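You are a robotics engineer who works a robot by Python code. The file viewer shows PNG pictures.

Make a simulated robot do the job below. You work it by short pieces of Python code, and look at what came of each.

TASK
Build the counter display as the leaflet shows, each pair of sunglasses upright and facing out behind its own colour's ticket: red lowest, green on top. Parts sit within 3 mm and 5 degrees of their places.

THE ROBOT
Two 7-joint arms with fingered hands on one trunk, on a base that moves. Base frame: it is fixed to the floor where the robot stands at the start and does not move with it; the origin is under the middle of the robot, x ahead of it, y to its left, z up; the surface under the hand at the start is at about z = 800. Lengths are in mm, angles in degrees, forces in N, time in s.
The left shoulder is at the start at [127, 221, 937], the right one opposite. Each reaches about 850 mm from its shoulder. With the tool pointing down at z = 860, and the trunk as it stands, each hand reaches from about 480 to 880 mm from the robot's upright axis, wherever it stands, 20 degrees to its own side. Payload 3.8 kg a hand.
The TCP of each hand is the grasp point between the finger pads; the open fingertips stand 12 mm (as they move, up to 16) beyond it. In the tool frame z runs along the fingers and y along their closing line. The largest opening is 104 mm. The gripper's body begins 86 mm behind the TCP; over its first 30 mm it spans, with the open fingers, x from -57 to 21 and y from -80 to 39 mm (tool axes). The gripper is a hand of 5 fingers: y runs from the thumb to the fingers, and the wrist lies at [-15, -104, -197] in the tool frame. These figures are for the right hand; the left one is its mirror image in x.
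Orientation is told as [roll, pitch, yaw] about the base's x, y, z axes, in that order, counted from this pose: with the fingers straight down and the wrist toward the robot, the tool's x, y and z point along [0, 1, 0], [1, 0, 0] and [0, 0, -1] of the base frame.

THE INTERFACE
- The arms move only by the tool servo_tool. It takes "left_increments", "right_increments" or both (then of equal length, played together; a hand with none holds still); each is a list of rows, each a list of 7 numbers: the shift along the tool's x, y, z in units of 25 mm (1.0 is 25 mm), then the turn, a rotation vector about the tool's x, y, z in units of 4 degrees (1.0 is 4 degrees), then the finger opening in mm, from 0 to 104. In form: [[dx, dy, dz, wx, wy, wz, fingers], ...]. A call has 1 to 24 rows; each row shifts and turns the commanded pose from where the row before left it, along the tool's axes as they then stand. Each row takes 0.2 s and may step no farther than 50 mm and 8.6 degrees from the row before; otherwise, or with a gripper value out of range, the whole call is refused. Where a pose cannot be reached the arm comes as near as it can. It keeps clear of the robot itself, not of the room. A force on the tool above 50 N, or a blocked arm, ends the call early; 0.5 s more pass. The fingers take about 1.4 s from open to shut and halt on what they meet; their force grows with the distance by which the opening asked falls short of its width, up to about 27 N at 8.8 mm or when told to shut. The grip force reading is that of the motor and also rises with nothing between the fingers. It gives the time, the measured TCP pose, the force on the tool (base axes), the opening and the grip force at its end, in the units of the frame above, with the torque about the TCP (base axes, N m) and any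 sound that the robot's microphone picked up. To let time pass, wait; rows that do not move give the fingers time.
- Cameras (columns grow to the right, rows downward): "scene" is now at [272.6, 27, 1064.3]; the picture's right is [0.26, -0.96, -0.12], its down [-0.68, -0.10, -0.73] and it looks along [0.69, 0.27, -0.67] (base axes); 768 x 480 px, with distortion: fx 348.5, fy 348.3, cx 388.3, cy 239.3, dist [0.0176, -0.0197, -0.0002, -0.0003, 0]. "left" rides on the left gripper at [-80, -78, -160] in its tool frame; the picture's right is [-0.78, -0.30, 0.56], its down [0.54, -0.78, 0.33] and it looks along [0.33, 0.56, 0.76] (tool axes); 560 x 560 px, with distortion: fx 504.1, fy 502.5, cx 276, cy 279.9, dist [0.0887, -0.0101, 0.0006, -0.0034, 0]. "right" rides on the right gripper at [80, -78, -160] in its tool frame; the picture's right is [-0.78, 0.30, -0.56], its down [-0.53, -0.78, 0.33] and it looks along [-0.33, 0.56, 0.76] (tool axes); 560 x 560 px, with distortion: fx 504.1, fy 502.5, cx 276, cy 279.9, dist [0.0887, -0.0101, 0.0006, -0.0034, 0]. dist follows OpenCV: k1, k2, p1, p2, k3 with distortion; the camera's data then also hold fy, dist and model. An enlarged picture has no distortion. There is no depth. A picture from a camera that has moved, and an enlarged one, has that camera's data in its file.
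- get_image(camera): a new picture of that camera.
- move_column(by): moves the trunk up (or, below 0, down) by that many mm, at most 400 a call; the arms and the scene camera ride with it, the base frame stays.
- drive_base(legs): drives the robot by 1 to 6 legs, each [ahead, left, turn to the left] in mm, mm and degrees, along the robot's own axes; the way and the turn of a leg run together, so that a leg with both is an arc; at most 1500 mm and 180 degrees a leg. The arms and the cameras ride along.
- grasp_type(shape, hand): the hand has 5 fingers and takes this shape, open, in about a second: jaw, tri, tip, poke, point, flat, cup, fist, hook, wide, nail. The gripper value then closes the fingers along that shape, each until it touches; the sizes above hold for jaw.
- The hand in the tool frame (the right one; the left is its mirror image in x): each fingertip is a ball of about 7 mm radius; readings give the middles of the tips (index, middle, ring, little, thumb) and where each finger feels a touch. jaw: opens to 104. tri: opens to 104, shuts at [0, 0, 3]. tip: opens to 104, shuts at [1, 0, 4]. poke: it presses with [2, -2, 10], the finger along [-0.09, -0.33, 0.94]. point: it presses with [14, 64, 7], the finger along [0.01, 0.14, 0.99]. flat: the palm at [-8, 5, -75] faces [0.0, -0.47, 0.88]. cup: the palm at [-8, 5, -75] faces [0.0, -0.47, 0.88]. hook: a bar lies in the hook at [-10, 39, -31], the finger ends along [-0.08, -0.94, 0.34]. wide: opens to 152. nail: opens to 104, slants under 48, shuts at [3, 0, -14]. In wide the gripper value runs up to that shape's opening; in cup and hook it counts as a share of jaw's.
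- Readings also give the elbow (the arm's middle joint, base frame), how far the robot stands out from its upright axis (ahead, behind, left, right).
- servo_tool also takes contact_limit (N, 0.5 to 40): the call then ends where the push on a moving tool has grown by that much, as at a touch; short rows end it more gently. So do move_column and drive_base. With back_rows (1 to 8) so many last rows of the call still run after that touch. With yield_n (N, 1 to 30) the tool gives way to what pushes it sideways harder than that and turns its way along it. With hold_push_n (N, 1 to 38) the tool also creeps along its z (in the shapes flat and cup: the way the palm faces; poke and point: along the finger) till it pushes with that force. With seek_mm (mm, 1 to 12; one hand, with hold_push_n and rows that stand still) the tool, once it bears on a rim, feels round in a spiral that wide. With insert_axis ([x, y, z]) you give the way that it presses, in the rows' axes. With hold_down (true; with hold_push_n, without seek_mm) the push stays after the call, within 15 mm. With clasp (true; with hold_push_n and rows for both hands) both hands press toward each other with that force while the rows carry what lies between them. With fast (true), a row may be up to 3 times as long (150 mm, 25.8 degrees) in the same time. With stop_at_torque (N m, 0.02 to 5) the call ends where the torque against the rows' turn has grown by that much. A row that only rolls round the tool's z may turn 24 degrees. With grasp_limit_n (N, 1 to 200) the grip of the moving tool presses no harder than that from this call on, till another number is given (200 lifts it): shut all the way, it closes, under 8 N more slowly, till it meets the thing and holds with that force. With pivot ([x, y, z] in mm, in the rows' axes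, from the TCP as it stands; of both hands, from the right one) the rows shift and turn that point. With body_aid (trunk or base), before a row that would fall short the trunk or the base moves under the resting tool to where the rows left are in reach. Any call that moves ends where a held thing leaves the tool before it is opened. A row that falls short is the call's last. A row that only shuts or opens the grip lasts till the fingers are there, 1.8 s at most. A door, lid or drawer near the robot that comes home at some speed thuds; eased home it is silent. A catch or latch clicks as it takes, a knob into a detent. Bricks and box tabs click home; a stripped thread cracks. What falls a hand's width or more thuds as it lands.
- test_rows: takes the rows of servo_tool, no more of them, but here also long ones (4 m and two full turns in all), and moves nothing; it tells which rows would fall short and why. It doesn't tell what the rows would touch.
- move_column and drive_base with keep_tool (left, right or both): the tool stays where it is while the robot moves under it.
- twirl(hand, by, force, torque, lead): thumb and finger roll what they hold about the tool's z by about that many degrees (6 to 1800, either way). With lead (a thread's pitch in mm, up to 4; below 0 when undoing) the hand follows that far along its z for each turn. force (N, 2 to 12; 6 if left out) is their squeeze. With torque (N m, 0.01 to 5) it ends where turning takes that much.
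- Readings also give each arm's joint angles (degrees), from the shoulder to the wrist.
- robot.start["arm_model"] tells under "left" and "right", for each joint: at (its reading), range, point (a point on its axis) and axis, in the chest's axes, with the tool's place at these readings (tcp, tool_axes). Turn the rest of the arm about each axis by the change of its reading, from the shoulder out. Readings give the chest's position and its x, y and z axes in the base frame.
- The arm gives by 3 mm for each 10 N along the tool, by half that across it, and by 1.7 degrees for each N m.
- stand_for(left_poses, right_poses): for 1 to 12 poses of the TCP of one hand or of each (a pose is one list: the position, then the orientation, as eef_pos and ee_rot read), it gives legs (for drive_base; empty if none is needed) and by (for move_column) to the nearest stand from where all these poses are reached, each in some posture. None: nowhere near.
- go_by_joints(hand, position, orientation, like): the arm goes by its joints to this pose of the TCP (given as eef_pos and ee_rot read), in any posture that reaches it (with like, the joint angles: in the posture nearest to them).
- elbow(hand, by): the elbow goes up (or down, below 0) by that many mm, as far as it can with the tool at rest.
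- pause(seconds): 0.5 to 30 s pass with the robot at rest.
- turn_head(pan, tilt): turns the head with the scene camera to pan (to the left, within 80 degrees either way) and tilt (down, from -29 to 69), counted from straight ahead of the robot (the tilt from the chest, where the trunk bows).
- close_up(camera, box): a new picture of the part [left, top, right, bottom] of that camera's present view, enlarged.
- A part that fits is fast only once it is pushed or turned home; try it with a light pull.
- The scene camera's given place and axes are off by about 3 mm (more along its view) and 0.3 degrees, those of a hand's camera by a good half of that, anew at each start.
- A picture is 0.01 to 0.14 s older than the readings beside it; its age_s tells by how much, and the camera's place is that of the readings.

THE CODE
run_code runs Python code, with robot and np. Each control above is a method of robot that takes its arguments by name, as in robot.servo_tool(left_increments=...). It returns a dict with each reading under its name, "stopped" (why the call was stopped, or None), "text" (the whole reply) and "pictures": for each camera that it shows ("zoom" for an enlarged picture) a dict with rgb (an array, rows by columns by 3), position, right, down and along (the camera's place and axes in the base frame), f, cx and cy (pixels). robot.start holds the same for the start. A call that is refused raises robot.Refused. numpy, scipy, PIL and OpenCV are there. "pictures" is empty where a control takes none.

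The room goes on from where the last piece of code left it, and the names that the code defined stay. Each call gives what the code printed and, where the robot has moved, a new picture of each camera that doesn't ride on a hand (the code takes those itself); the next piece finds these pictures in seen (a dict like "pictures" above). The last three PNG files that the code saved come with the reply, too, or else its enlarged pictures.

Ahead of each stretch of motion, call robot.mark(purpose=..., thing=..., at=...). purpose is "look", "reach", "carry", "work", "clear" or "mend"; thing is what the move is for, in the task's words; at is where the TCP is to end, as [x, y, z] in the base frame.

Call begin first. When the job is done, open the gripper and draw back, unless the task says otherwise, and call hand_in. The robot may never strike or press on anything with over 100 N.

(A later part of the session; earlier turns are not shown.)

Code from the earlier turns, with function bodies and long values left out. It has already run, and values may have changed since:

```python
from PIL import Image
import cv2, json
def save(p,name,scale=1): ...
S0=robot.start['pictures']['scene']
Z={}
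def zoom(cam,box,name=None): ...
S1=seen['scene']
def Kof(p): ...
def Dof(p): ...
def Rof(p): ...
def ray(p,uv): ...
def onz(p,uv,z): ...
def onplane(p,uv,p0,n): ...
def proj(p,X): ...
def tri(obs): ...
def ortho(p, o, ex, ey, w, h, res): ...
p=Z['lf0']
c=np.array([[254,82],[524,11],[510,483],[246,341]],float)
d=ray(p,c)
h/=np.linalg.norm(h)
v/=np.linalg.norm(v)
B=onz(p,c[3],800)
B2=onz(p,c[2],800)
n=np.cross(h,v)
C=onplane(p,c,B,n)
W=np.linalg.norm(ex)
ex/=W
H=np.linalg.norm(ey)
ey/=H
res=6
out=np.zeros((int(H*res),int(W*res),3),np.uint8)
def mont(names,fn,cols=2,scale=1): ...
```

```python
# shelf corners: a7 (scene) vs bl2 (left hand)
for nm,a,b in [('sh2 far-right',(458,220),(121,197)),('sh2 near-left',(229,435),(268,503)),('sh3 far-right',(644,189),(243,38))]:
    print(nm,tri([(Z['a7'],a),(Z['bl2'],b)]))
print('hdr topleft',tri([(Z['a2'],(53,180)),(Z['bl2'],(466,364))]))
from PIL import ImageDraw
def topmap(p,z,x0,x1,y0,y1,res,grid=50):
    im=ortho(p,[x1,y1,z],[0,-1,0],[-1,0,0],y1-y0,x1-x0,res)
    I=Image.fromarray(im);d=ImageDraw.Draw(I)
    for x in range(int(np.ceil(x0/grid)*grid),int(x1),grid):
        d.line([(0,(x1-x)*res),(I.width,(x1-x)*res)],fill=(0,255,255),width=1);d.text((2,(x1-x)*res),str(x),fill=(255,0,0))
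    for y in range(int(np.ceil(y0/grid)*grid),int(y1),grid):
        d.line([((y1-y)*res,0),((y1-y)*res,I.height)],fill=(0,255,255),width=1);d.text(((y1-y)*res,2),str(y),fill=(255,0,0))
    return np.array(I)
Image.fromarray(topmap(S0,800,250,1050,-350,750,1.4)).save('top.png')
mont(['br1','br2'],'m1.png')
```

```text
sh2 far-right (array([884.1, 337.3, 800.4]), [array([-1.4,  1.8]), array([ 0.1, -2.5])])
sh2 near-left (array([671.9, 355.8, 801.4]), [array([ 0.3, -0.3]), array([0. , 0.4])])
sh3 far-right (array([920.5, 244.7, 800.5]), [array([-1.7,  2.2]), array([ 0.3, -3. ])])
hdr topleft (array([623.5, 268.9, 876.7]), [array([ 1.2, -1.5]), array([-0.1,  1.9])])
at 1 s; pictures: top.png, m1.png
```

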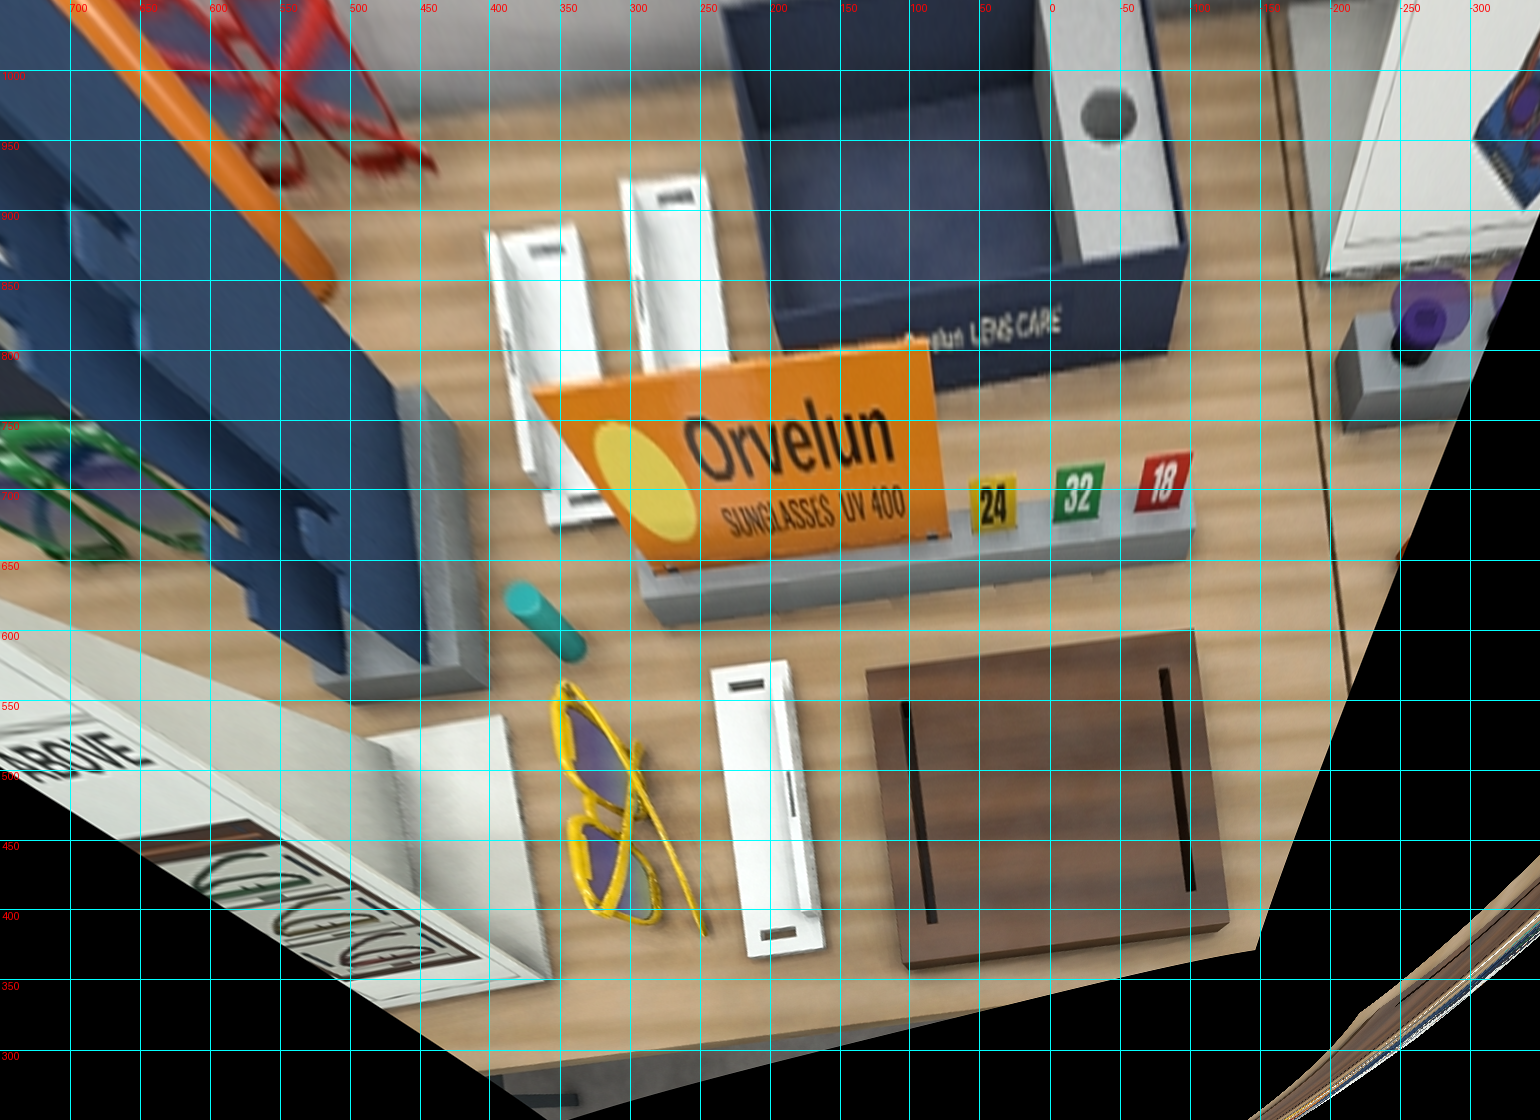

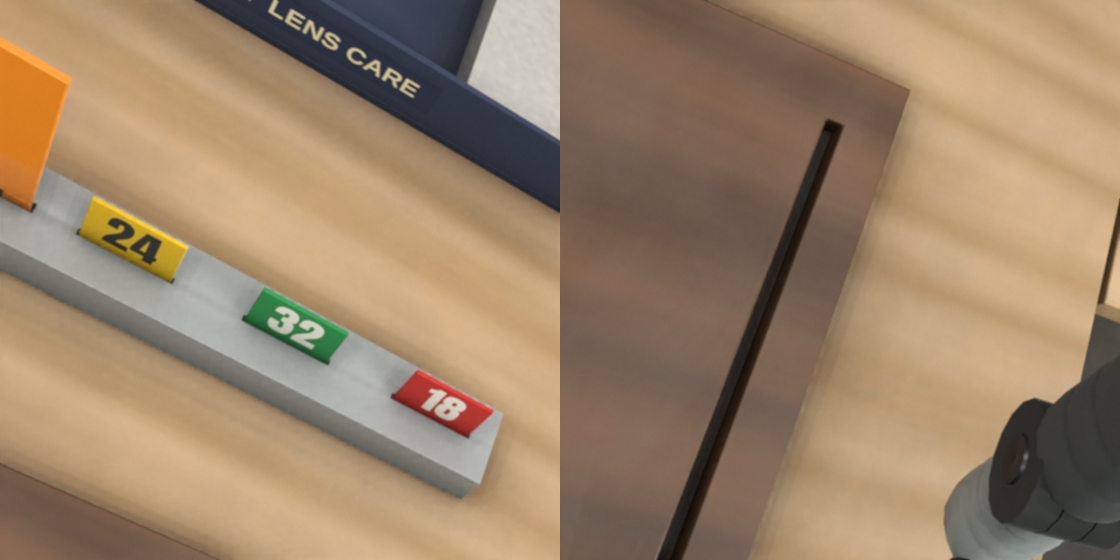

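```python
def T2(n1,a,n2,b,nm=''):
    X,e=tri([(Z[n1],a),(Z[n2],b)]);print(nm,X,e);return X
T2('a5',(721,45),'br2',(349,91),'base FR')
T2('a5',(675,77),'br2',(266,120),'slotR far L')
T2('a5',(691,78),'br2',(284,125),'slotR far R')
T2('a2',(689,143),'br1',(68,80),'hdr top right')
T2('a3',(123,275),'br1',(93,199),'yel TL');T2('a3',(221,273),'br1',(186,247),'yel TR')
T2('a3',(309,268),'br1',(263,290),'grn TL');T2('a3',(413,265),'br1',(347,331),'grn TR')
T2('a3',(503,262),'br1',(415,373),'red TL');T2('a3',(614,259),'br1',(491,410),'red TR')
T2('a3',(647,349),'br1',(479,484),'holder near right top')
T2('a3',(632,393),'br1',(464,497),'holder near right bot')
for z in (812,814,816):
    print(z)
    P=onz(Z['a5'],[(277,45),(208,411),(310,74),(324,74),(273,351),(293,352),(675,77),(691,78),(721,45)],z)
    Q=onz(Z['a6'],[(650,440),(526,358),(550,360)],z)
    print(P,Q)
print(onz(Z['a5'],(214,428),798),onz(Z['a6'],(627,455),798))
```

```text
base FR [586.9 -95.8 811.5] [array([-3.9, -0.7]), array([2.9, 3. ])]
slotR far L [558.9 -71.7 812. ] [array([-3. , -0.7]), array([2.5, 2.4])]
slotR far R [561.4 -79.2 810.1] [array([-3.6, -0.8]), array([2.8, 2.8])]
hdr top right [647.4  70.5 879.5] [array([-4.2, -1.1]), array([3.9, 3.7])]
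yel TL [650.2  54.9 833.9] [array([-3. , -0.8]), array([2.7, 2.4])]
yel TR [655.3  25.9 832.8] [array([-4.4, -1. ]), array([3.5, 3.3])]
grn TL [656.9   0.2 834.6] [array([-4.2, -0.9]), array([3. , 2.9])]
grn TR [662.8 -29.1 833.4] [array([-6.6, -1.2]), array([4.2, 4.2])]
red TL [663.4 -54.3 834.9] [array([-4.6, -0.7]), array([2.7, 2.8])]
red TR [669.2 -84.1 833.7] [array([-7.8, -1.1]), array([4.1, 4.3])]
holder near right top [654.7 -96.8 812.4] [array([-6.3, -1. ]), array([3.2, 3.3])]
holder near right bot [658.1 -98.2 794. ] [array([-5.9, -1. ]), array([3. , 3.1])]
812
[[557.3 127.3 812. ]
 [358.1 101.8 812. ]
 [536.4 103.7 812. ]
 [537.4  96.3 812. ]
 [384.4  84.5 812. ]
 [385.6  77.  812. ]
 [558.7 -73.  812. ]
 [558.9 -79.9 812. ]
 [585.8 -97.2 812. ]] [[ 386.1 -121.3  812. ]
 [ 406.7  -91.3  812. ]
 [ 407.6  -98.9  812. ]]
814
[[555.1 126.5 814. ]
 [357.4 101.2 814. ]
 [534.3 103.  814. ]
 [535.3  95.7 814. ]
 [383.5  84.1 814. ]
 [384.7  76.6 814. ]
 [556.4 -72.2 814. ]
 [556.7 -79.1 814. ]
 [583.3 -96.2 814. ]] [[ 385.2 -120.1  814. ]
 [ 405.6  -90.4  814. ]
 [ 406.6  -97.9  814. ]]
816
[[552.8 125.7 816. ]
 [356.8 100.6 816. ]
 [532.2 102.4 816. ]
 [533.2  95.2 816. ]
 [382.7  83.6 816. ]
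 [383.8  76.3 816. ]
 [554.1 -71.4 816. ]
 [554.4 -78.3 816. ]
 [580.9 -95.2 816. ]] [[ 384.3 -119.   816. ]
 [ 404.6  -89.4  816. ]
 [ 405.5  -96.9  816. ]]
[357.5 101.8 798. ] [ 385.6 -120.9  798. ]
at 1 s; pictures: none, as the robot has not moved
```

```python
zoom('scene',[455,135,583,215],'c1');zoom('scene',[455,190,583,270],'c2');zoom('scene',[450,235,578,315],'c3')
mont(['c1','c2','c3'],'m1.png',cols=1,scale=1)
zoom('left',[165,125,265,225],'cl1');zoom('left',[230,160,330,260],'cl2');zoom('left',[310,240,420,350],'cl3');zoom('left',[265,195,365,295],'cl4')
mont(['cl1','cl2','cl4','cl3'],'m2.png')
```

```text
at 1 s; pictures: cl3.png, cl4.png, m2.png
```

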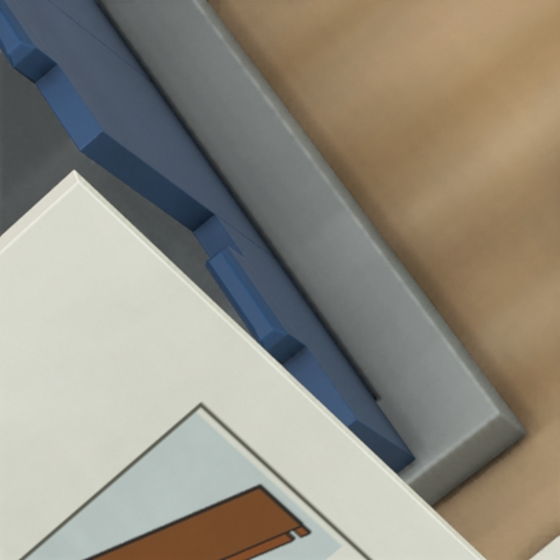

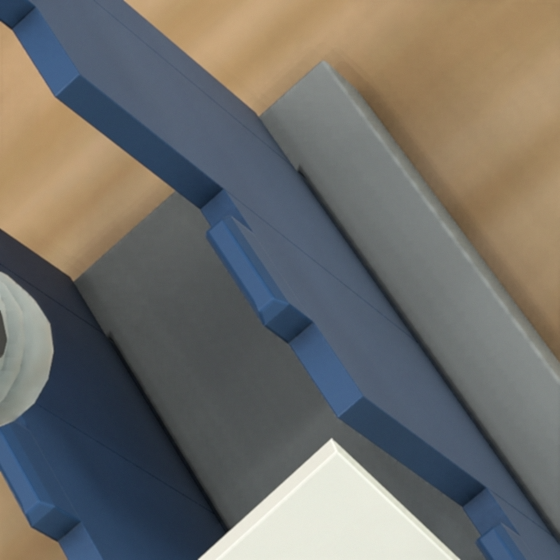

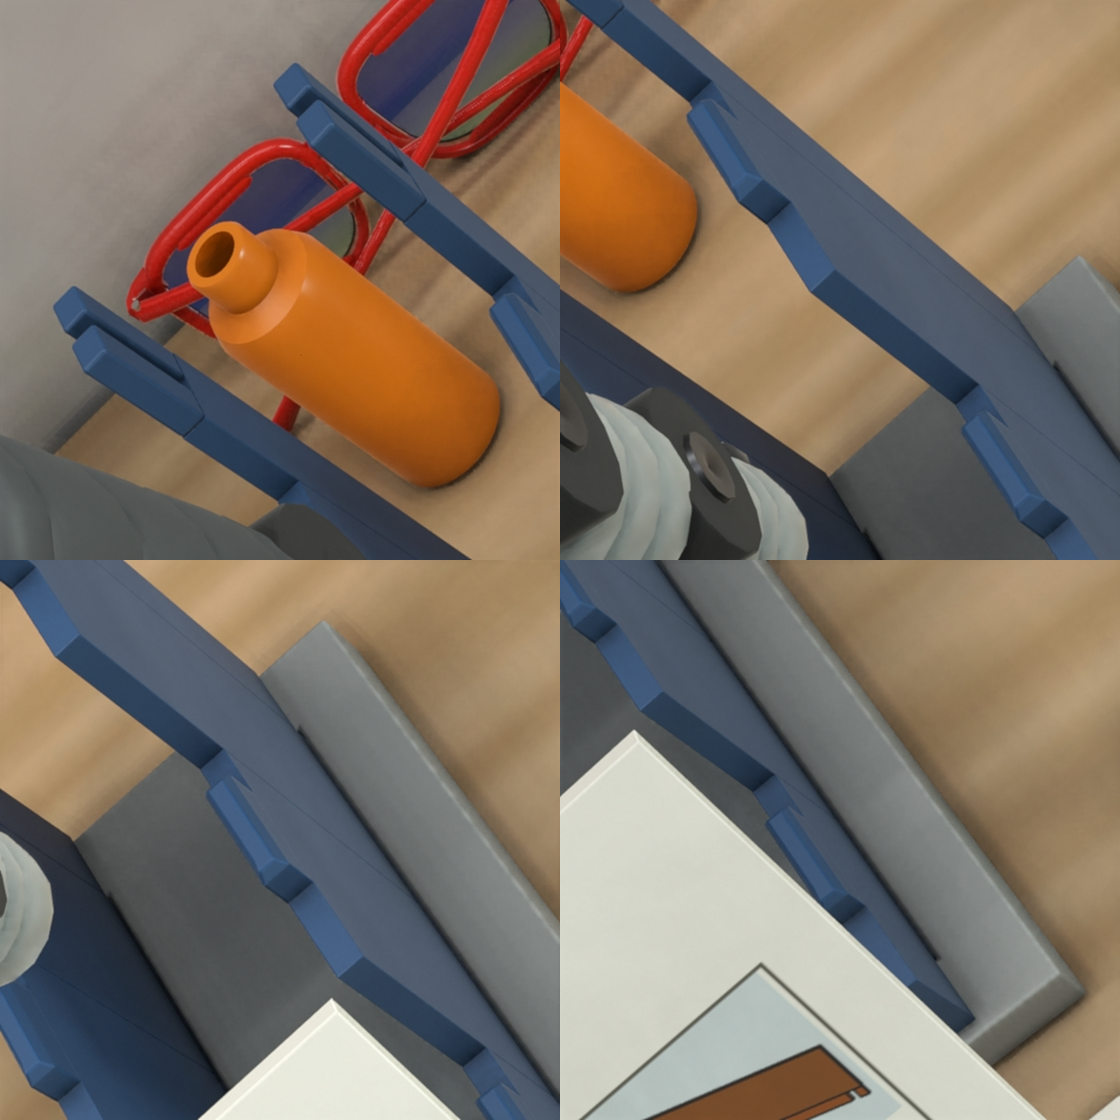

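View /workdir/runs/start0/m1.png

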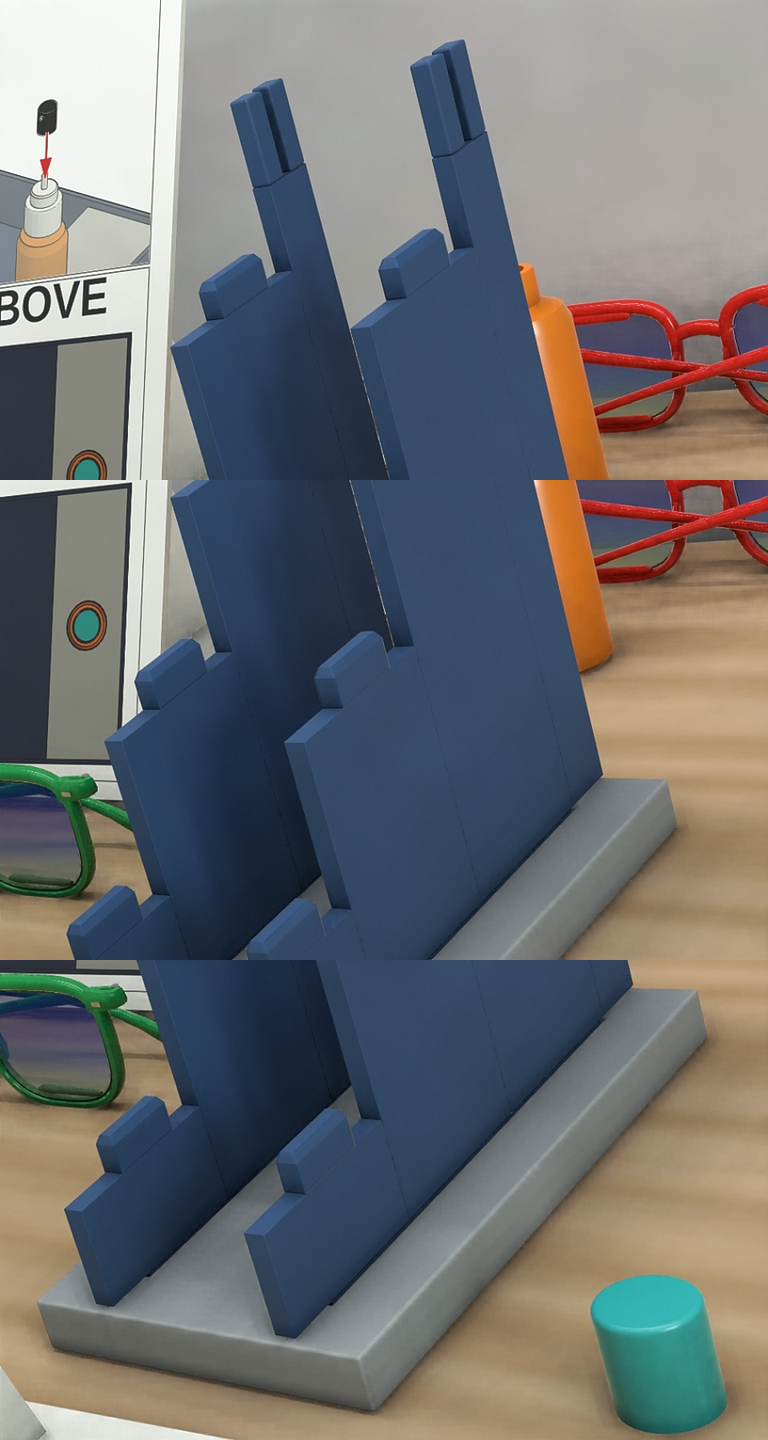

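```python
Pp=[T2('c1',(367,330),'cl2',(276,271),'step3 front'),
T2('c2',(303,263),'cl4',(363,397),'step2 front'),
T2('c3',(264,275),'cl3',(357,422),'step1 front'),
T2('c3',(295,376),'cl3',(413,459),'front bottom'),
T2('c2',(603,296),'cl4',(258,117),'rear bottom'),
T2('c1',(464,41),'cl1',(297,64),'post top')]
T2('c3',(359,398),'cl3',(499,410),'holder top');T2('c3',(374,450),'cl3',(524,433),'holder bot')
T2('c1',(282,80),'cl1',(76,287),'post top L')
Pp=np.array(Pp)
c=Pp.mean(0);u,s,vt=np.linalg.svd(Pp-c);print(vt*100,s)
n=vt[2]*np.sign(vt[2][1]); ex=np.cross(n,[0,0,1]);ex/=np.linalg.norm(ex);print(np.degrees(np.arctan2(ex[1],ex[0])))
def gridimg(im,res,u0,v0,step=10):
    I=Image.fromarray(im);d=ImageDraw.Draw(I,'RGBA')
    for k in range(0,int(I.width/res)+1,step):
        d.line([(k*res,0),(k*res,I.height)],fill=(255,255,0,70));d.text((k*res+1,1),str(int(u0+k)),fill=(255,0,0))
    for k in range(0,int(I.height/res)+1,step):
        d.line([(0,k*res),(I.width,k*res)],fill=(255,255,0,70));d.text((1,k*res+1),str(int(v0-k)),fill=(255,0,0))
    return np.array(I)
o=Pp[3]-ex*20+np.array([0,0,220.])
res=4
ims=[ortho(Z[k],o,ex,[0,0,-1],230,240,res) for k in ('c1','c2','c3')]
im=ims[0].copy()
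for t in ims[1:]:
    m=(cv2.erode((t.sum(2)>0).astype(np.uint8),np.ones((9,9)))>0);im[m]=t[m]
Image.fromarray(gridimg(im,res,-20,220)).save('m1.png')
```

```text
step3 front [672.9 438.1 937.2] [array([-3.5,  2.9]), array([ 0.3, -6.4])]
step2 front [616.4 430.2 889.8] [array([-4.6,  3.2]), array([ 0.4, -7.7])]
step1 front [559.8 422.4 842. ] [array([-5.5,  3.3]), array([ 0.3, -8. ])]
front bottom [560.4 422.8 812.4] [array([-4.7,  2.7]), array([ 0.2, -6.6])]
rear bottom [749.1 447.4 810.2] [array([-5.6,  3.9]), array([ 0.6, -8.5])]
post top [750.5 448.5 989.1] [array([-5. ,  4.9]), array([  0.3, -10.2])]
holder top [560.1 403.2 811.6] [array([-3.5,  2. ]), array([ 0.1, -4.7])]
holder bot [560.1 403.6 796.3] [array([-4.4,  2.5]), array([ 0.2, -5.9])]
post top L [743.1 504.7 989.1] [array([-5.3,  4.8]), array([  0.2, -11. ])]
[[-82.5 -11.2 -55.4]
 [-55.   -6.9  83.2]
 [-13.1  99.1  -0.5]] [219.5 128.1   0.3]
7.524488817844422
at 1 s; pictures: m1.png
```

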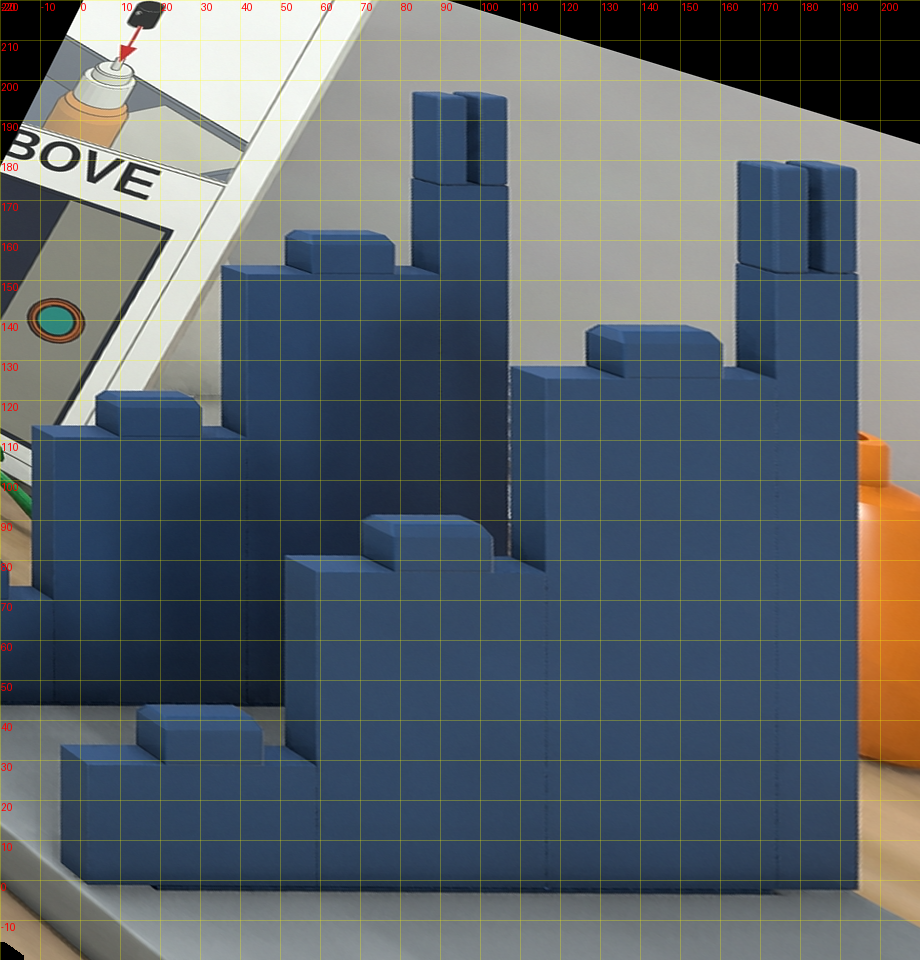

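```python
import time
from scipy.spatial.transform import Rotation as Ro, Slerp
from scipy.optimize import least_squares
RT0=np.array([[0,1,0],[1,0,0],[0,0,-1.]]).T
def Rrpy(rpy): return Ro.from_euler('xyz',rpy,degrees=True).as_matrix()@RT0
def rpyR(R): return Ro.from_matrix(R@RT0.T).as_euler('xyz',degrees=True)
def Rz(a): return Ro.from_euler('z',a,degrees=True).as_matrix()
TH=7.2;C0=np.array([471.8,2.65,0])
def D(u,v,z): return C0+Rz(TH)@np.array([u,v,z],float)
def P6(p,rpy): return [float(x) for x in list(p)+list(rpy)]
def sf(**k):
    r=robot.stand_for(**k);return r['text']
pan=[P6((694,443,921),(0,0,-83)),P6((686,500,921),(0,0,-83)),P6((694,443,990),(0,0,-83)),P6(D(39,88.5,921),(0,0,-83)),P6(D(39,-88.5,921),(0,0,-83))]
print('panels',sf(left_poses=pan))
shp=[P6(D(-92+57*k,0,855+48*k),(0,0,7)) for k in range(3)]
print('shelf place L',sf(left_poses=shp))
print('shelf place R',sf(right_poses=shp))
print('shelf pick 1',sf(left_poses=[P6((470,180,812),(0,0,97))]))
print('shelf pick 1 R',sf(right_poses=[P6((470,180,812),(0,0,97))]))
print('shelf pick 23',sf(left_poses=[P6((775,368,812),(0,0,-83)),P6((815,280,812),(0,0,-83))]))
print('red',sf(left_poses=[P6((935,520,840),(0,0,7))]))
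print('red',sf(left_poses=[P6((935,520,840),(0,0,187))]))
print('red place',sf(left_poses=[P6(D(-83,0,885),(0,0,187))]))
print('red place R',sf(right_poses=[P6(D(-83,0,885),(0,0,187))]))
print('green',sf(left_poses=[P6((650,660,840),(0,0,7))]))
```

```text
panels legs: [[150.0, 150.0, 0.0], [0.0, 0.0, -15.0]]
by: 100.0
shelf place L legs: []
by: 100.0
shelf place R legs: []
by: 100.0
shelf pick 1 legs: []
by: 0.0
shelf pick 1 R legs: []
by: 0.0
shelf pick 23 legs: [[150.0, 150.0, 0.0], [0.0, 0.0, -30.0]]
by: 100.0
red legs: [[150.0, 300.0, 0.0], [0.0, 0.0, -30.0]]
by: 100.0
red legs: None
by: None
red place legs: []
by: 0.0
red place R legs: []
by: 0.0
green legs: [[75.0, 150.0, 0.0]]
by: 0.0
at 1 s; pictures: scene
```

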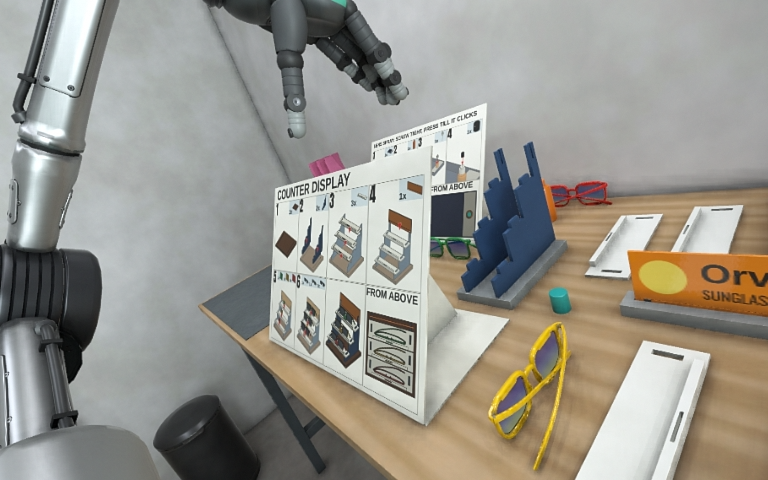

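```python
AM=robot.start['arm_model']
def rotm(ax,deg):
    ax=np.array(ax,float);ax/=np.linalg.norm(ax);a=np.radians(deg)
    K=np.array([[0,-ax[2],ax[1]],[ax[2],0,-ax[0]],[-ax[1],ax[0],0]])
    return np.eye(3)+np.sin(a)*K+(1-np.cos(a))*K@K
def fk(hand,q):
    m=AM[hand];R=np.eye(3);t=np.zeros(3);pts=[];axs=[]
    for i in range(7):
        p=np.array(m['point'][i]);Ri=rotm(m['axis'][i],q[i]-m['at'][i])
        pts.append(R@p+t);axs.append(R@np.array(m['axis'][i]))
        t=R@(p-Ri@p)+t;R=R@Ri
    return R@np.array(m['tcp'])+t,R@np.array(m['tool_axes']).T,np.array(pts),np.array(axs)
def chest_of(r): return np.array(r['chest position'],float),np.array(r['chest axes'],float).T
def mkchest(x,y,h,cx,cz,pitch):
    return np.array([x,y,0])+Rz(h)@np.array([cx,0,cz]),Rz(h)@rotm([0,1,0],pitch)
def ik(hand,ch,p,R,q0,iters=60,margin=3,center=0.0):
    cp,cR=ch;pt=cR.T@(np.array(p,float)-cp);Rt=cR.T@R
    lo,hi=np.array(AM[hand]['range']).T;lo=lo+margin;hi=hi-margin
    q=np.clip(np.array(q0,float),lo,hi)
    for it in range(iters):
        P,Rr,pts,axs=fk(hand,q)
        e=np.r_[pt-P,200*Ro.from_matrix(Rt@Rr.T).as_rotvec()]
        if np.linalg.norm(e)<0.2 and (center==0 or it>25): break
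        J=np.vstack([np.cross(axs,P-pts).T,200*axs.T])
        free=np.ones(7,bool)
        for _ in range(3):
            Jf=J*free
            Ji=Jf.T@np.linalg.inv(Jf@Jf.T+100*np.eye(6))
            dq=np.degrees(Ji@e)
            if center and it<=20:
                g=-center*(((q-(lo+hi)/2)/((hi-lo)/2))**5)*20*free
                dq+=(np.eye(7)-Ji@Jf)@g
            bad=((q<=lo)&(dq<0))|((q>=hi)&(dq>0))
            if not (bad&free).any(): break
            free&=~bad
        dq*=min(1,20/max(1e-9,abs(dq).max()))
        q=np.clip(q+dq,lo,hi)
    P,Rr,pts,axs=fk(hand,q)
    err=np.linalg.norm(np.r_[pt-P,200*Ro.from_matrix(Rt@Rr.T).as_rotvec()])
    return q,err,pts@cR.T+cp
st=robot.start
ch0=chest_of(st);qL=np.array(st['left_joint angles']);qR=np.array(st['right_joint angles'])
for h,q in (('left',qL),('right',qR)):
    P,R,pts,_=fk(h,q);print(ch0[1]@P+ch0[0],rpyR(ch0[1]@R));W=pts@ch0[1].T+ch0[0];print(W)
    print('in tool',(W-(ch0[1]@P+ch0[0]))@(ch0[1]@R))
def allik(hand,ch,p,R,n=25,seed=0):
    rs=np.random.RandomState(seed);lo,hi=np.array(AM[hand]['range']).T;out=[]
    for k in range(n):
        q,e,pts=ik(hand,ch,p,R,lo+(hi-lo)*rs.rand(7),center=1)
        if e<1 and all(np.abs(q-o[0]).max()>25 for o in out): out.append((q,pts[3]))
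    return out
for nm,p,rpy in [('panel',(694,443,921),(0,0,-83)),('panel97',(694,443,921),(0,0,97)),('slotR',D(39,-88.5,921),(0,0,-83)),('shelf',D(-92,0,855),(0,0,7))]:
    print(nm)
    for q,el in allik('left',mkchest(100,100,0,60,1052,12),p,Rrpy(rpy)): print('   ',q,el)
```

```text
[ 425.9  398.1 1128.1] [ 0.  -0.  -0.1]
[[ 127.9  153.1  935.7]
 [ 127.9  222.1  935.7]
 [ 117.7  301.1  972.1]
 [ 113.   478.  1078.6]
 [ 177.7  475.2 1166.4]
 [ 321.4  413.1 1325.2]
 [ 354.5  413.1 1281.4]]
in tool [[-245.3 -297.9  192.1]
 [-176.3 -298.   192.1]
 [ -97.3 -308.3  155.7]
 [  79.7 -313.1   49.3]
 [  76.9 -248.3  -38.4]
 [  15.  -104.4 -197.2]
 [  15.   -71.4 -153.3]]
[ 490.4  -85.2 1032.4] [ 0.  -0.1 -0.1]
[[ 127.9 -151.1  935.7]
 [ 127.9 -220.1  935.7]
 [ 195.1 -270.4  960.6]
 [ 359.9 -367.5 1038.7]
 [ 384.5 -288.3 1109.5]
 [ 385.7 -100.3 1229.4]
 [ 418.8 -100.3 1185.6]]
in tool [[ -66.3 -362.5   96.3]
 [-135.3 -362.5   96.2]
 [-185.5 -295.2   71.3]
 [-282.4 -130.2   -6.7]
 [-203.2 -105.6  -77.5]
 [ -15.1 -104.5 -197.2]
 [ -15.1  -71.4 -153.3]]
panel
    [112.   59.5 -92.4  66.3 -52.   88.  105.7] [ 370.   557.6 1072.8]
    [ 87.9  55.3 -52.6  66.3 107.9 -98.8 -68.6] [ 383.   547.8 1016.1]
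    [ 128.8   -5.9  119.9   66.2  -98.5 -104.4 -131.7] [ 466.9  316.3 1163.2]
    [141.    4.9 143.4  66.3  57.7  90.8  53.4] [ 438.7  363.5 1207.7]
    [-49.6 123.7  57.3  66.2 143.9 -81.6 -81. ] [ 366.8  550.3 1116.9]
    [-36.6 131.9  30.7  66.3 -17.3  77.   89.7] [ 370.2  528.3 1161.4]
panel97
    [  69.9  -19.    23.1   84.6  -78.5 -112.    49.6] [450.3 236.9 918.2]
    [-38.2 143.4  42.9  84.6  95.  -98.7 128.9] [ 402.   478.8 1185.2]
    [ 130.1   43.6 -118.1   84.7  -97.5  108.9  -51.3] [ 408.   503.3 1139.7]
    [  70.3  -19.9   24.3   84.6  100.3  111.1 -130.6] [450.  232.8 920.5]
    [ 128.3   44.2 -115.5   84.7   81.  -110.1  128.5] [ 408.9  505.3 1133.7]
slotR
    [ 151.2    0.6 -123.5   99.8  -20.3   26.4  152.6] [ 402.   299.2 1254.6]
    [ 84.6   4.2 -62.   99.8  72.7 -81.3   4.1] [482.7 316.2 969.5]
    [ 166.1  -11.9 -136.5   99.8 -149.1  -28.1  -65.7] [ 341.2  240.6 1287.7]
    [  56.5  -20.   -37.5   99.8   38.2 -108.7  -14.5] [403.5 204.1 869.1]
shelf
    [136.  -10.  -96.6 125.8 -92.7  89.6 -38.3] [ 434.8  241.  1199.2]
at 1 s; pictures: none, as the robot has not moved
```

```python
robot.mark(purpose='reach',thing='first side panel',at=[694,443,921])
r=robot.move_column(by=230)
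r=robot.turn_head(pan=25,tilt=45)
print(r['text'])
```

```text
time_s: 6.3
left_eef_pos: [425.2, 397.1, 1358.7]
left_ee_rot: [-0.1, -0.3, -0.1]
left_ft_force: [0.1, 0.0, -0.4]
left_wrist_torque: [-0.02, 0.01, 0.05]
left_finger_gap: 103.7
left_grasp_force: 0.0
left_shape: jaw
left_fingertips: [[-5.8, 57.8, 2.7], [10.9, 58.8, 4.5], [27.4, 59.3, -0.2], [42.8, 56.3, -18.6], [0.3, -59.0, 2.0]]
left_joint angles: [7.8, 121.9, 31.5, 86.7, 116.4, -85.0, 13.1]
left_elbow: [50.9, 462.1, 1371.3]
right_eef_pos: [489.5, -85.4, 1261.0]
right_ee_rot: [-0.1, 0.2, 0.0]
right_ft_force: [-0.1, 0.6, 0.2]
right_wrist_torque: [-0.02, 0.02, -0.03]
right_finger_gap: 103.4
right_grasp_force: 0.1
right_shape: jaw
right_fingertips: [[5.9, 58.4, 2.6], [-10.8, 58.5, 4.3], [-27.4, 58.4, 0.0], [-43.2, 56.7, -18.8], [0.1, -59.0, 1.8]]
right_joint angles: [113.6, 34.4, -68.6, 98.3, -103.5, 102.6, -120.5]
right_elbow: [274.5, -363.6, 1295.1]
trunk travel left (down, up): [-280.0, 176.0]
robot x, y, heading: [0.9, 0.7, 0.1]
stands out: [566.0, 316.0, 533.0, 438.0]
chest position: [-4.2, -0.2, 1206.3]
chest axes: [[0.9964, 0.0, -0.0853], [0.0, 1.0, -0.0001], [0.0853, 0.0001, 0.9964]]
head pan, tilt: [25.1, 45.0]
at 6 s; pictures: scene
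```

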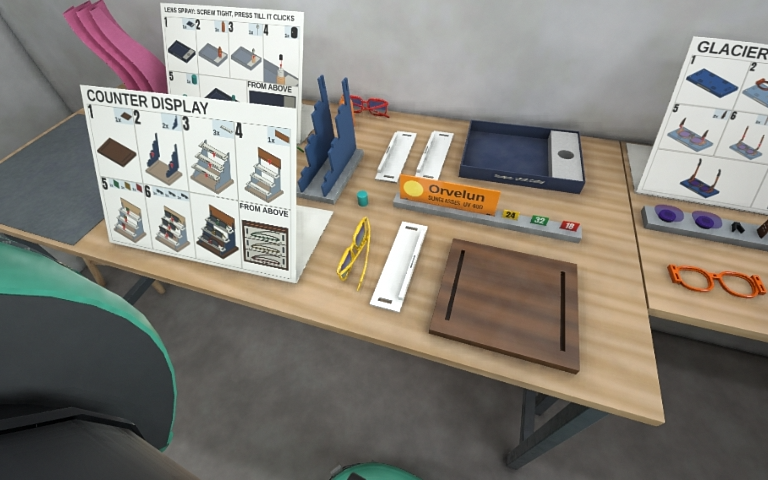

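```python
S2=seen['scene']
CAM={}  # name -> which camera
for k in Z: CAM[k]='left' if k[:2] in('bl','cl') else 'right' if k[:2]=='br' else 'scene'
for k in Z: Z[k]['cam']=CAM[k]
_zoom=zoom
def zoom(cam,box,name=None):
    p=robot.close_up(camera=cam,box=[int(round(b)) for b in box])['pictures']['zoom'];p['cam']=cam
    if name: Z[name]=p
    return p
def pic(cam,name=None):
    p=robot.get_image(camera=cam)['pictures'][cam];p['cam']=cam
    if name: Z[name]=p
    return p
zoom('scene',[400,228,640,378],'d1');zoom('scene',[300,210,470,316],'d2');zoom('scene',[380,165,600,260],'d3');zoom('scene',[240,70,450,205],'d4');zoom('scene',[350,115,478,195],'d5')
PAR=dict(bx=471.8,by=2.65,bz=811.5,bth=7.2,bL=200.8,bW=226.3,bT=14,sL=153.,sW=7.3,sS=177.5,
  pL=192.,pT=6.,pD=57.2,pH=48.,pH0=30.,pPost=178.,pFork=152.,pG=4.,tU=31.3,tL=25.,tH=11.5,gL=152.,gH=11.,
  Ax=655.,Ay=438.,Az=811.5,Ath=7.3,Bx=648.,By=494.,Bz=811.5,Bth=7.3,
  hL=205.,hD=56.,hT=4.,lL=162.,lD=8.,lH=10.,oL=26.,oW=7.3,oU=31.,kL=31.,kW=2.8,kU=4.)
for c in('scene','left','right'):
    for a in('tx','ty','tz','rx','ry','rz'): PAR[c+a]=0.
def cal(p,P=None):
    P=P or PAR;c=p['cam'];R=Rof(p)
    t=np.array([P[c+a] for a in('tx','ty','tz')]);w=np.radians([P[c+a] for a in('rx','ry','rz')])
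    q=dict(p);q['position']=np.array(p['position'],float)+R.T@t
    Rn=Ro.from_rotvec(w).as_matrix().T@R;q['right'],q['down'],q['along']=Rn;return q
def rect(u0,u1,v0,v1,z): 
    c=[(u0,v0,z),(u1,v0,z),(u1,v1,z),(u0,v1,z)];return [(c[i],c[(i+1)%4]) for i in range(4)]
def boxe(u0,u1,v0,v1,z0,z1,bottom=True):
    return rect(u0,u1,v0,v1,z1)+(rect(u0,u1,v0,v1,z0) if bottom else [])+[((u,v,z0),(u,v,z1)) for u in(u0,u1) for v in(v0,v1)]
def m_base(P):
    L,W,T=P['bL']/2,P['bW']/2,P['bT'];E=boxe(-L,L,-W,W,-T,0,False)
    for s in(-1,1): E+=rect(-P['sL']/2,P['sL']/2,s*P['sS']/2-P['sW']/2,s*P['sS']/2+P['sW']/2,0)
    return E,[(-L,L,-W,W,-T,0)]
def m_panel(P):  # origin: middle of the lower edge (shoulder level)
    f=-P['pL']/2;t=P['pT']/2;d=P['pD'];E=[];B=[]
    pts=[(f,0)]
    for k in range(3):
        h=P['pH0']+k*P['pH'];pts+=[(f+k*d,h),(f+(k+1)*d,h)];B.append((f+k*d,f+(k+1)*d,-t,t,0,h))
        c=f+k*d+P['tU'];B.append((c-P['tL']/2,c+P['tL']/2,-t,t,h,h+P['tH']))
        for s in(-t,t):
            for e in(-1,1): E.append(((c+e*P['tL']/2,s,h),(c+e*P['tL']/2,s,h+P['tH']-4)))
    pts+=[(f+3*d,P['pPost']),(-f,P['pPost']),(-f,0),(P['gL']/2,0),(P['gL']/2,-P['gH']),(-P['gL']/2,-P['gH']),(-P['gL']/2,0)]
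    B+=[(f+3*d,-f,-t,t,0,P['pPost']),(-P['gL']/2,P['gL']/2,-t,t,-P['gH'],0)]
    for i in range(len(pts)):
        a,b=pts[i],pts[(i+1)%len(pts)]
        for s in(-t,t): E.append(((a[0],s,a[1]),(b[0],s,b[1])))
        E.append(((a[0],-t,a[1]),(a[0],t,a[1])))
    return E,B
def m_shelf(P): # origin: middle of the front edge, plate's top face; u to the rear
    L=P['hL']/2;E=boxe(0,P['hD'],-L,L,-P['hT'],0)[0:]
    E=[e for e in E if not(e[0][0]==0 and e[1][0]==0 and e[0][2]==0 and e[1][2]==0)]
    l=P['lL']/2;E+=[((0,-L,0),(0,-l,0)),((0,L,0),(0,l,0))]+boxe(0,P['lD'],-l,l,0,P['lH'],False)
    for s in(-1,1): E+=rect(P['oU']-P['oL']/2,P['oU']+P['oL']/2,s*P['sS']/2-P['oW']/2,s*P['sS']/2+P['oW']/2,0)
    E+=rect(P['kU']-P['kW']/2,P['kU']+P['kW']/2,-P['kL']/2,P['kL']/2,P['lH'])
    return E,[(0,P['hD'],-L,L,-P['hT'],0),(0,P['lD'],-l,l,0,P['lH'])]
def pose(P,n):
    return np.array([P[n+'x'],P[n+'y'],P[n+'z']]),Ro.from_euler('xyz',[P.get(n+'ro',0),P.get(n+'pi',0),P[n+'th']],degrees=True).as_matrix()
MOD={'b':m_base,'A':m_panel,'B':m_panel,'s1':m_shelf,'s2':m_shelf,'s3':m_shelf}
def world_edges(P,n,pf=None):
    E,B=MOD[n](P);o,R=(pf or pose)(P,n);return np.array(E,float)@R.T+o
def occluded(X,cam,P,objs,pf=None):
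    occ=np.zeros(len(X),bool)
    for n in objs:
        o,R=(pf or pose)(P,n);x=(X-o)@R;c=(cam-o)@R;d=c-x;d/=np.linalg.norm(d,axis=1,keepdims=True);d[np.abs(d)<1e-9]=1e-9
        for b in MOD[n](P)[1]:
            lo=np.array(b[0::2])+0.03;hi=np.array(b[1::2])-0.03
            t1=(lo-x)/d;t2=(hi-x)/d;tn=np.minimum(t1,t2).max(1);tf=np.maximum(t1,t2).min(1)
            occ|=(tf>np.maximum(tn,0)+0.02)
    return occ
def samples(p,P,n,objs,step=2.5,pf=None):
    E=world_edges(P,n,pf);idx=[];ts=[]
    for i,(a,b) in enumerate(E):
        L=np.linalg.norm(b-a);m=max(1,min(int(L/step),int(8+L/8)))
        if L<2: continue
        for t in(np.arange(m)+.5)/m: idx.append(i);ts.append(0.5+(t-.5)*max(0.3,(L-2.5)/L))
    idx=np.array(idx);ts=np.array(ts);X=E[idx,0]+(E[idx,1]-E[idx,0])*ts[:,None]
    q=cal(p,P);uv=proj(q,X);H,W=p['rgb'].shape[:2]
    ok=(uv[:,0]>8)&(uv[:,0]<W-8)&(uv[:,1]>8)&(uv[:,1]<H-8)&((X-q['position'])@np.array(q['along'])>30)&~occluded(X,q['position'],P,objs,pf)
    return idx[ok],ts[ok]
def overlay(name,objs,P=None,pf=None,scale=1,col=(255,0,0),extra=None):
    P=P or PAR;p=Z[name] if isinstance(name,str) else name
    im=cv2.resize(p['rgb'],None,fx=scale,fy=scale,interpolation=cv2.INTER_CUBIC) if scale!=1 else p['rgb'].copy()
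    q=cal(p,P)
    for n in objs:
        E=world_edges(P,n,pf)
        X=np.vstack([a+(b-a)*np.linspace(0,1,max(2,int(np.linalg.norm(b-a)/1.2)))[:,None] for a,b in E])
        X=X[~occluded(X,q['position'],P,objs,pf)&((X-q['position'])@np.array(q['along'])>30)]
        if len(X)==0: continue
        for u,v in (proj(q,X)+.5)*scale-.5:
            if 0<=u<im.shape[1]-1 and 0<=v<im.shape[0]-1: im[int(round(v)),int(round(u))]=col
    return im
from scipy.ndimage import map_coordinates,gaussian_filter
def match(p,P,n,objs,rng_mm,pf=None,thr=2.0):
    idx,ts=samples(p,P,n,objs,pf=pf)
    if len(idx)==0: return None
    E=world_edges(P,n,pf);q=cal(p,P);dirs=E[idx,1]-E[idx,0];X=E[idx,0]+dirs*ts[:,None]
    uv=proj(q,X);t=proj(q,X+dirs/np.linalg.norm(dirs,axis=1,keepdims=True)*.5)-uv;t/=np.linalg.norm(t,axis=1,keepdims=True)+1e-9
    nr=np.c_[-t[:,1],t[:,0]];ppm=q['f']/np.linalg.norm(X-q['position'],axis=1)
    if 'g' not in p: p['g']=gaussian_filter(np.sqrt(p['rgb'].astype(float)+4)*16,(0.8,0.8,0))
    Rn=max(2.5,rng_mm*np.median(ppm));s=np.arange(-Rn-1,Rn+1.01,.5)
    pr=0
    for a in(-2,0,2):
        pts=uv[:,None,:]+nr[:,None,:]*s[None,:,None]+t[:,None,:]*a
        pr=pr+np.stack([map_coordinates(p['g'][...,c],[pts[...,1],pts[...,0]],order=1,mode='nearest') for c in range(3)],-1)/3
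    g=np.linalg.norm(pr[:,2:]-pr[:,:-2],axis=-1)/1.73;s2=s[1:-1]
    pk=(g[:,1:-1]>=g[:,:-2])&(g[:,1:-1]>=g[:,2:])&(g[:,1:-1]>thr)
    sc=np.where(pk,np.sqrt(g[:,1:-1])*np.exp(-.5*(s2[1:-1]/(Rn*.7))**2),0);k=sc.argmax(1)+1;ok=sc.max(1)>0
    if 'mask' in p: ok&=~p['mask'][uv[:,1].astype(int),uv[:,0].astype(int)]
    r=np.arange(len(k));a,b,c=g[r,k-1],g[r,k],g[r,k+1];off=s2[k]+.5*.5*(a-c)/np.minimum(a-2*b+c,-1e-6)
    tgt=uv+nr*off[:,None]
    return dict(p=p,n=n,idx=idx[ok],ts=ts[ok],tgt=tgt[ok],nr=nr[ok],ppm=ppm[ok],pf=pf)
def fit(views,free,rngs=(3,1.5,.8),P=None,prior=None,verbose=True,apply=True):
    # views: (name, fitted objects, occluders[, pose function])
    P=dict(P or PAR);P0=dict(P);prior=prior or {}
    for rng in rngs:
        M=[]
        for v in views:
            for n in v[1]:
                m=match(Z[v[0]],P,n,list(v[1])+list(v[2]),rng,v[3] if len(v)>3 else None)
                if m and len(m['idx']): m['v']=v[0];M.append(m)
        def res(x,split=False):
            Q=dict(P);Q.update(zip(free,x));out=[]
            for m in M:
                E=world_edges(Q,m['n'],m['pf']);X=E[m['idx'],0]+(E[m['idx'],1]-E[m['idx'],0])*m['ts'][:,None]
                out.append(((proj(cal(m['p'],Q),X)-m['tgt'])*m['nr']).sum(1)/m['ppm'])
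            if split: return out
            sg=max(.15,rng/5);e=np.concatenate(out)/sg
            e=np.sign(e)*np.sqrt(np.log1p(e*e))
            return np.r_[e,[ (Q[k]-(prior[k][0] if k in prior else P0[k]))/(prior[k][1] if k in prior else 10) for k in free]]
        so=least_squares(res,[P[k] for k in free],diff_step=None,x_scale=1.0,max_nfev=15)
        P.update(zip(free,so.x))
    if verbose:
        print(' '.join('%s=%.2f'%(k,P[k]) for k in free))
        print(' '.join('%s/%s:%d,%.2f'%(m['v'],m['n'],len(o),np.median(np.abs(o))) for m,o in zip(M,res(so.x,True))))
    if apply: PAR.update(P)
    return P
# first guesses of the shelves
a=onz(Z['a4'],[(336,445),(490,456),(622,51),(517,51)],801.5);print(a)
f=(a[1]+a[2])/2;PAR.update(s1x=f[0],s1y=f[1],s1z=801.5,s1th=97.3)
a=onz(Z['bl2'],[(44,272),(121,197),(365,423),(268,503),(162,116),(243,38),(507,243),(402,330)],801.5);print(a)
f=(a[0]+a[3])/2;PAR.update(s2x=f[0],s2y=f[1],s2z=801.5,s2th=-82.7)
f=(a[4]+a[7])/2;PAR.update(s3x=f[0],s3y=f[1],s3z=801.5,s3th=-82.7)
mont([overlay('d1',['b']),overlay('d2',['s1']),overlay('d4',['A','B']),overlay('d5',['s2','s3'])],'m1.png')
```

```text
[[365.8 214.1 801.5]
 [373.4 160.4 801.5]
 [576.1 186.7 801.5]
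 [569.6 240.6 801.5]]
[[873.  391.1 801.5]
 [881.5 337.9 801.5]
 [678.5 304.7 801.5]
 [672.1 355.7 801.5]
 [910.3 298.9 801.5]
 [917.8 245.8 801.5]
 [713.8 218.9 801.5]
 [707.7 271.1 801.5]]
at 6 s; pictures: m1.png
```

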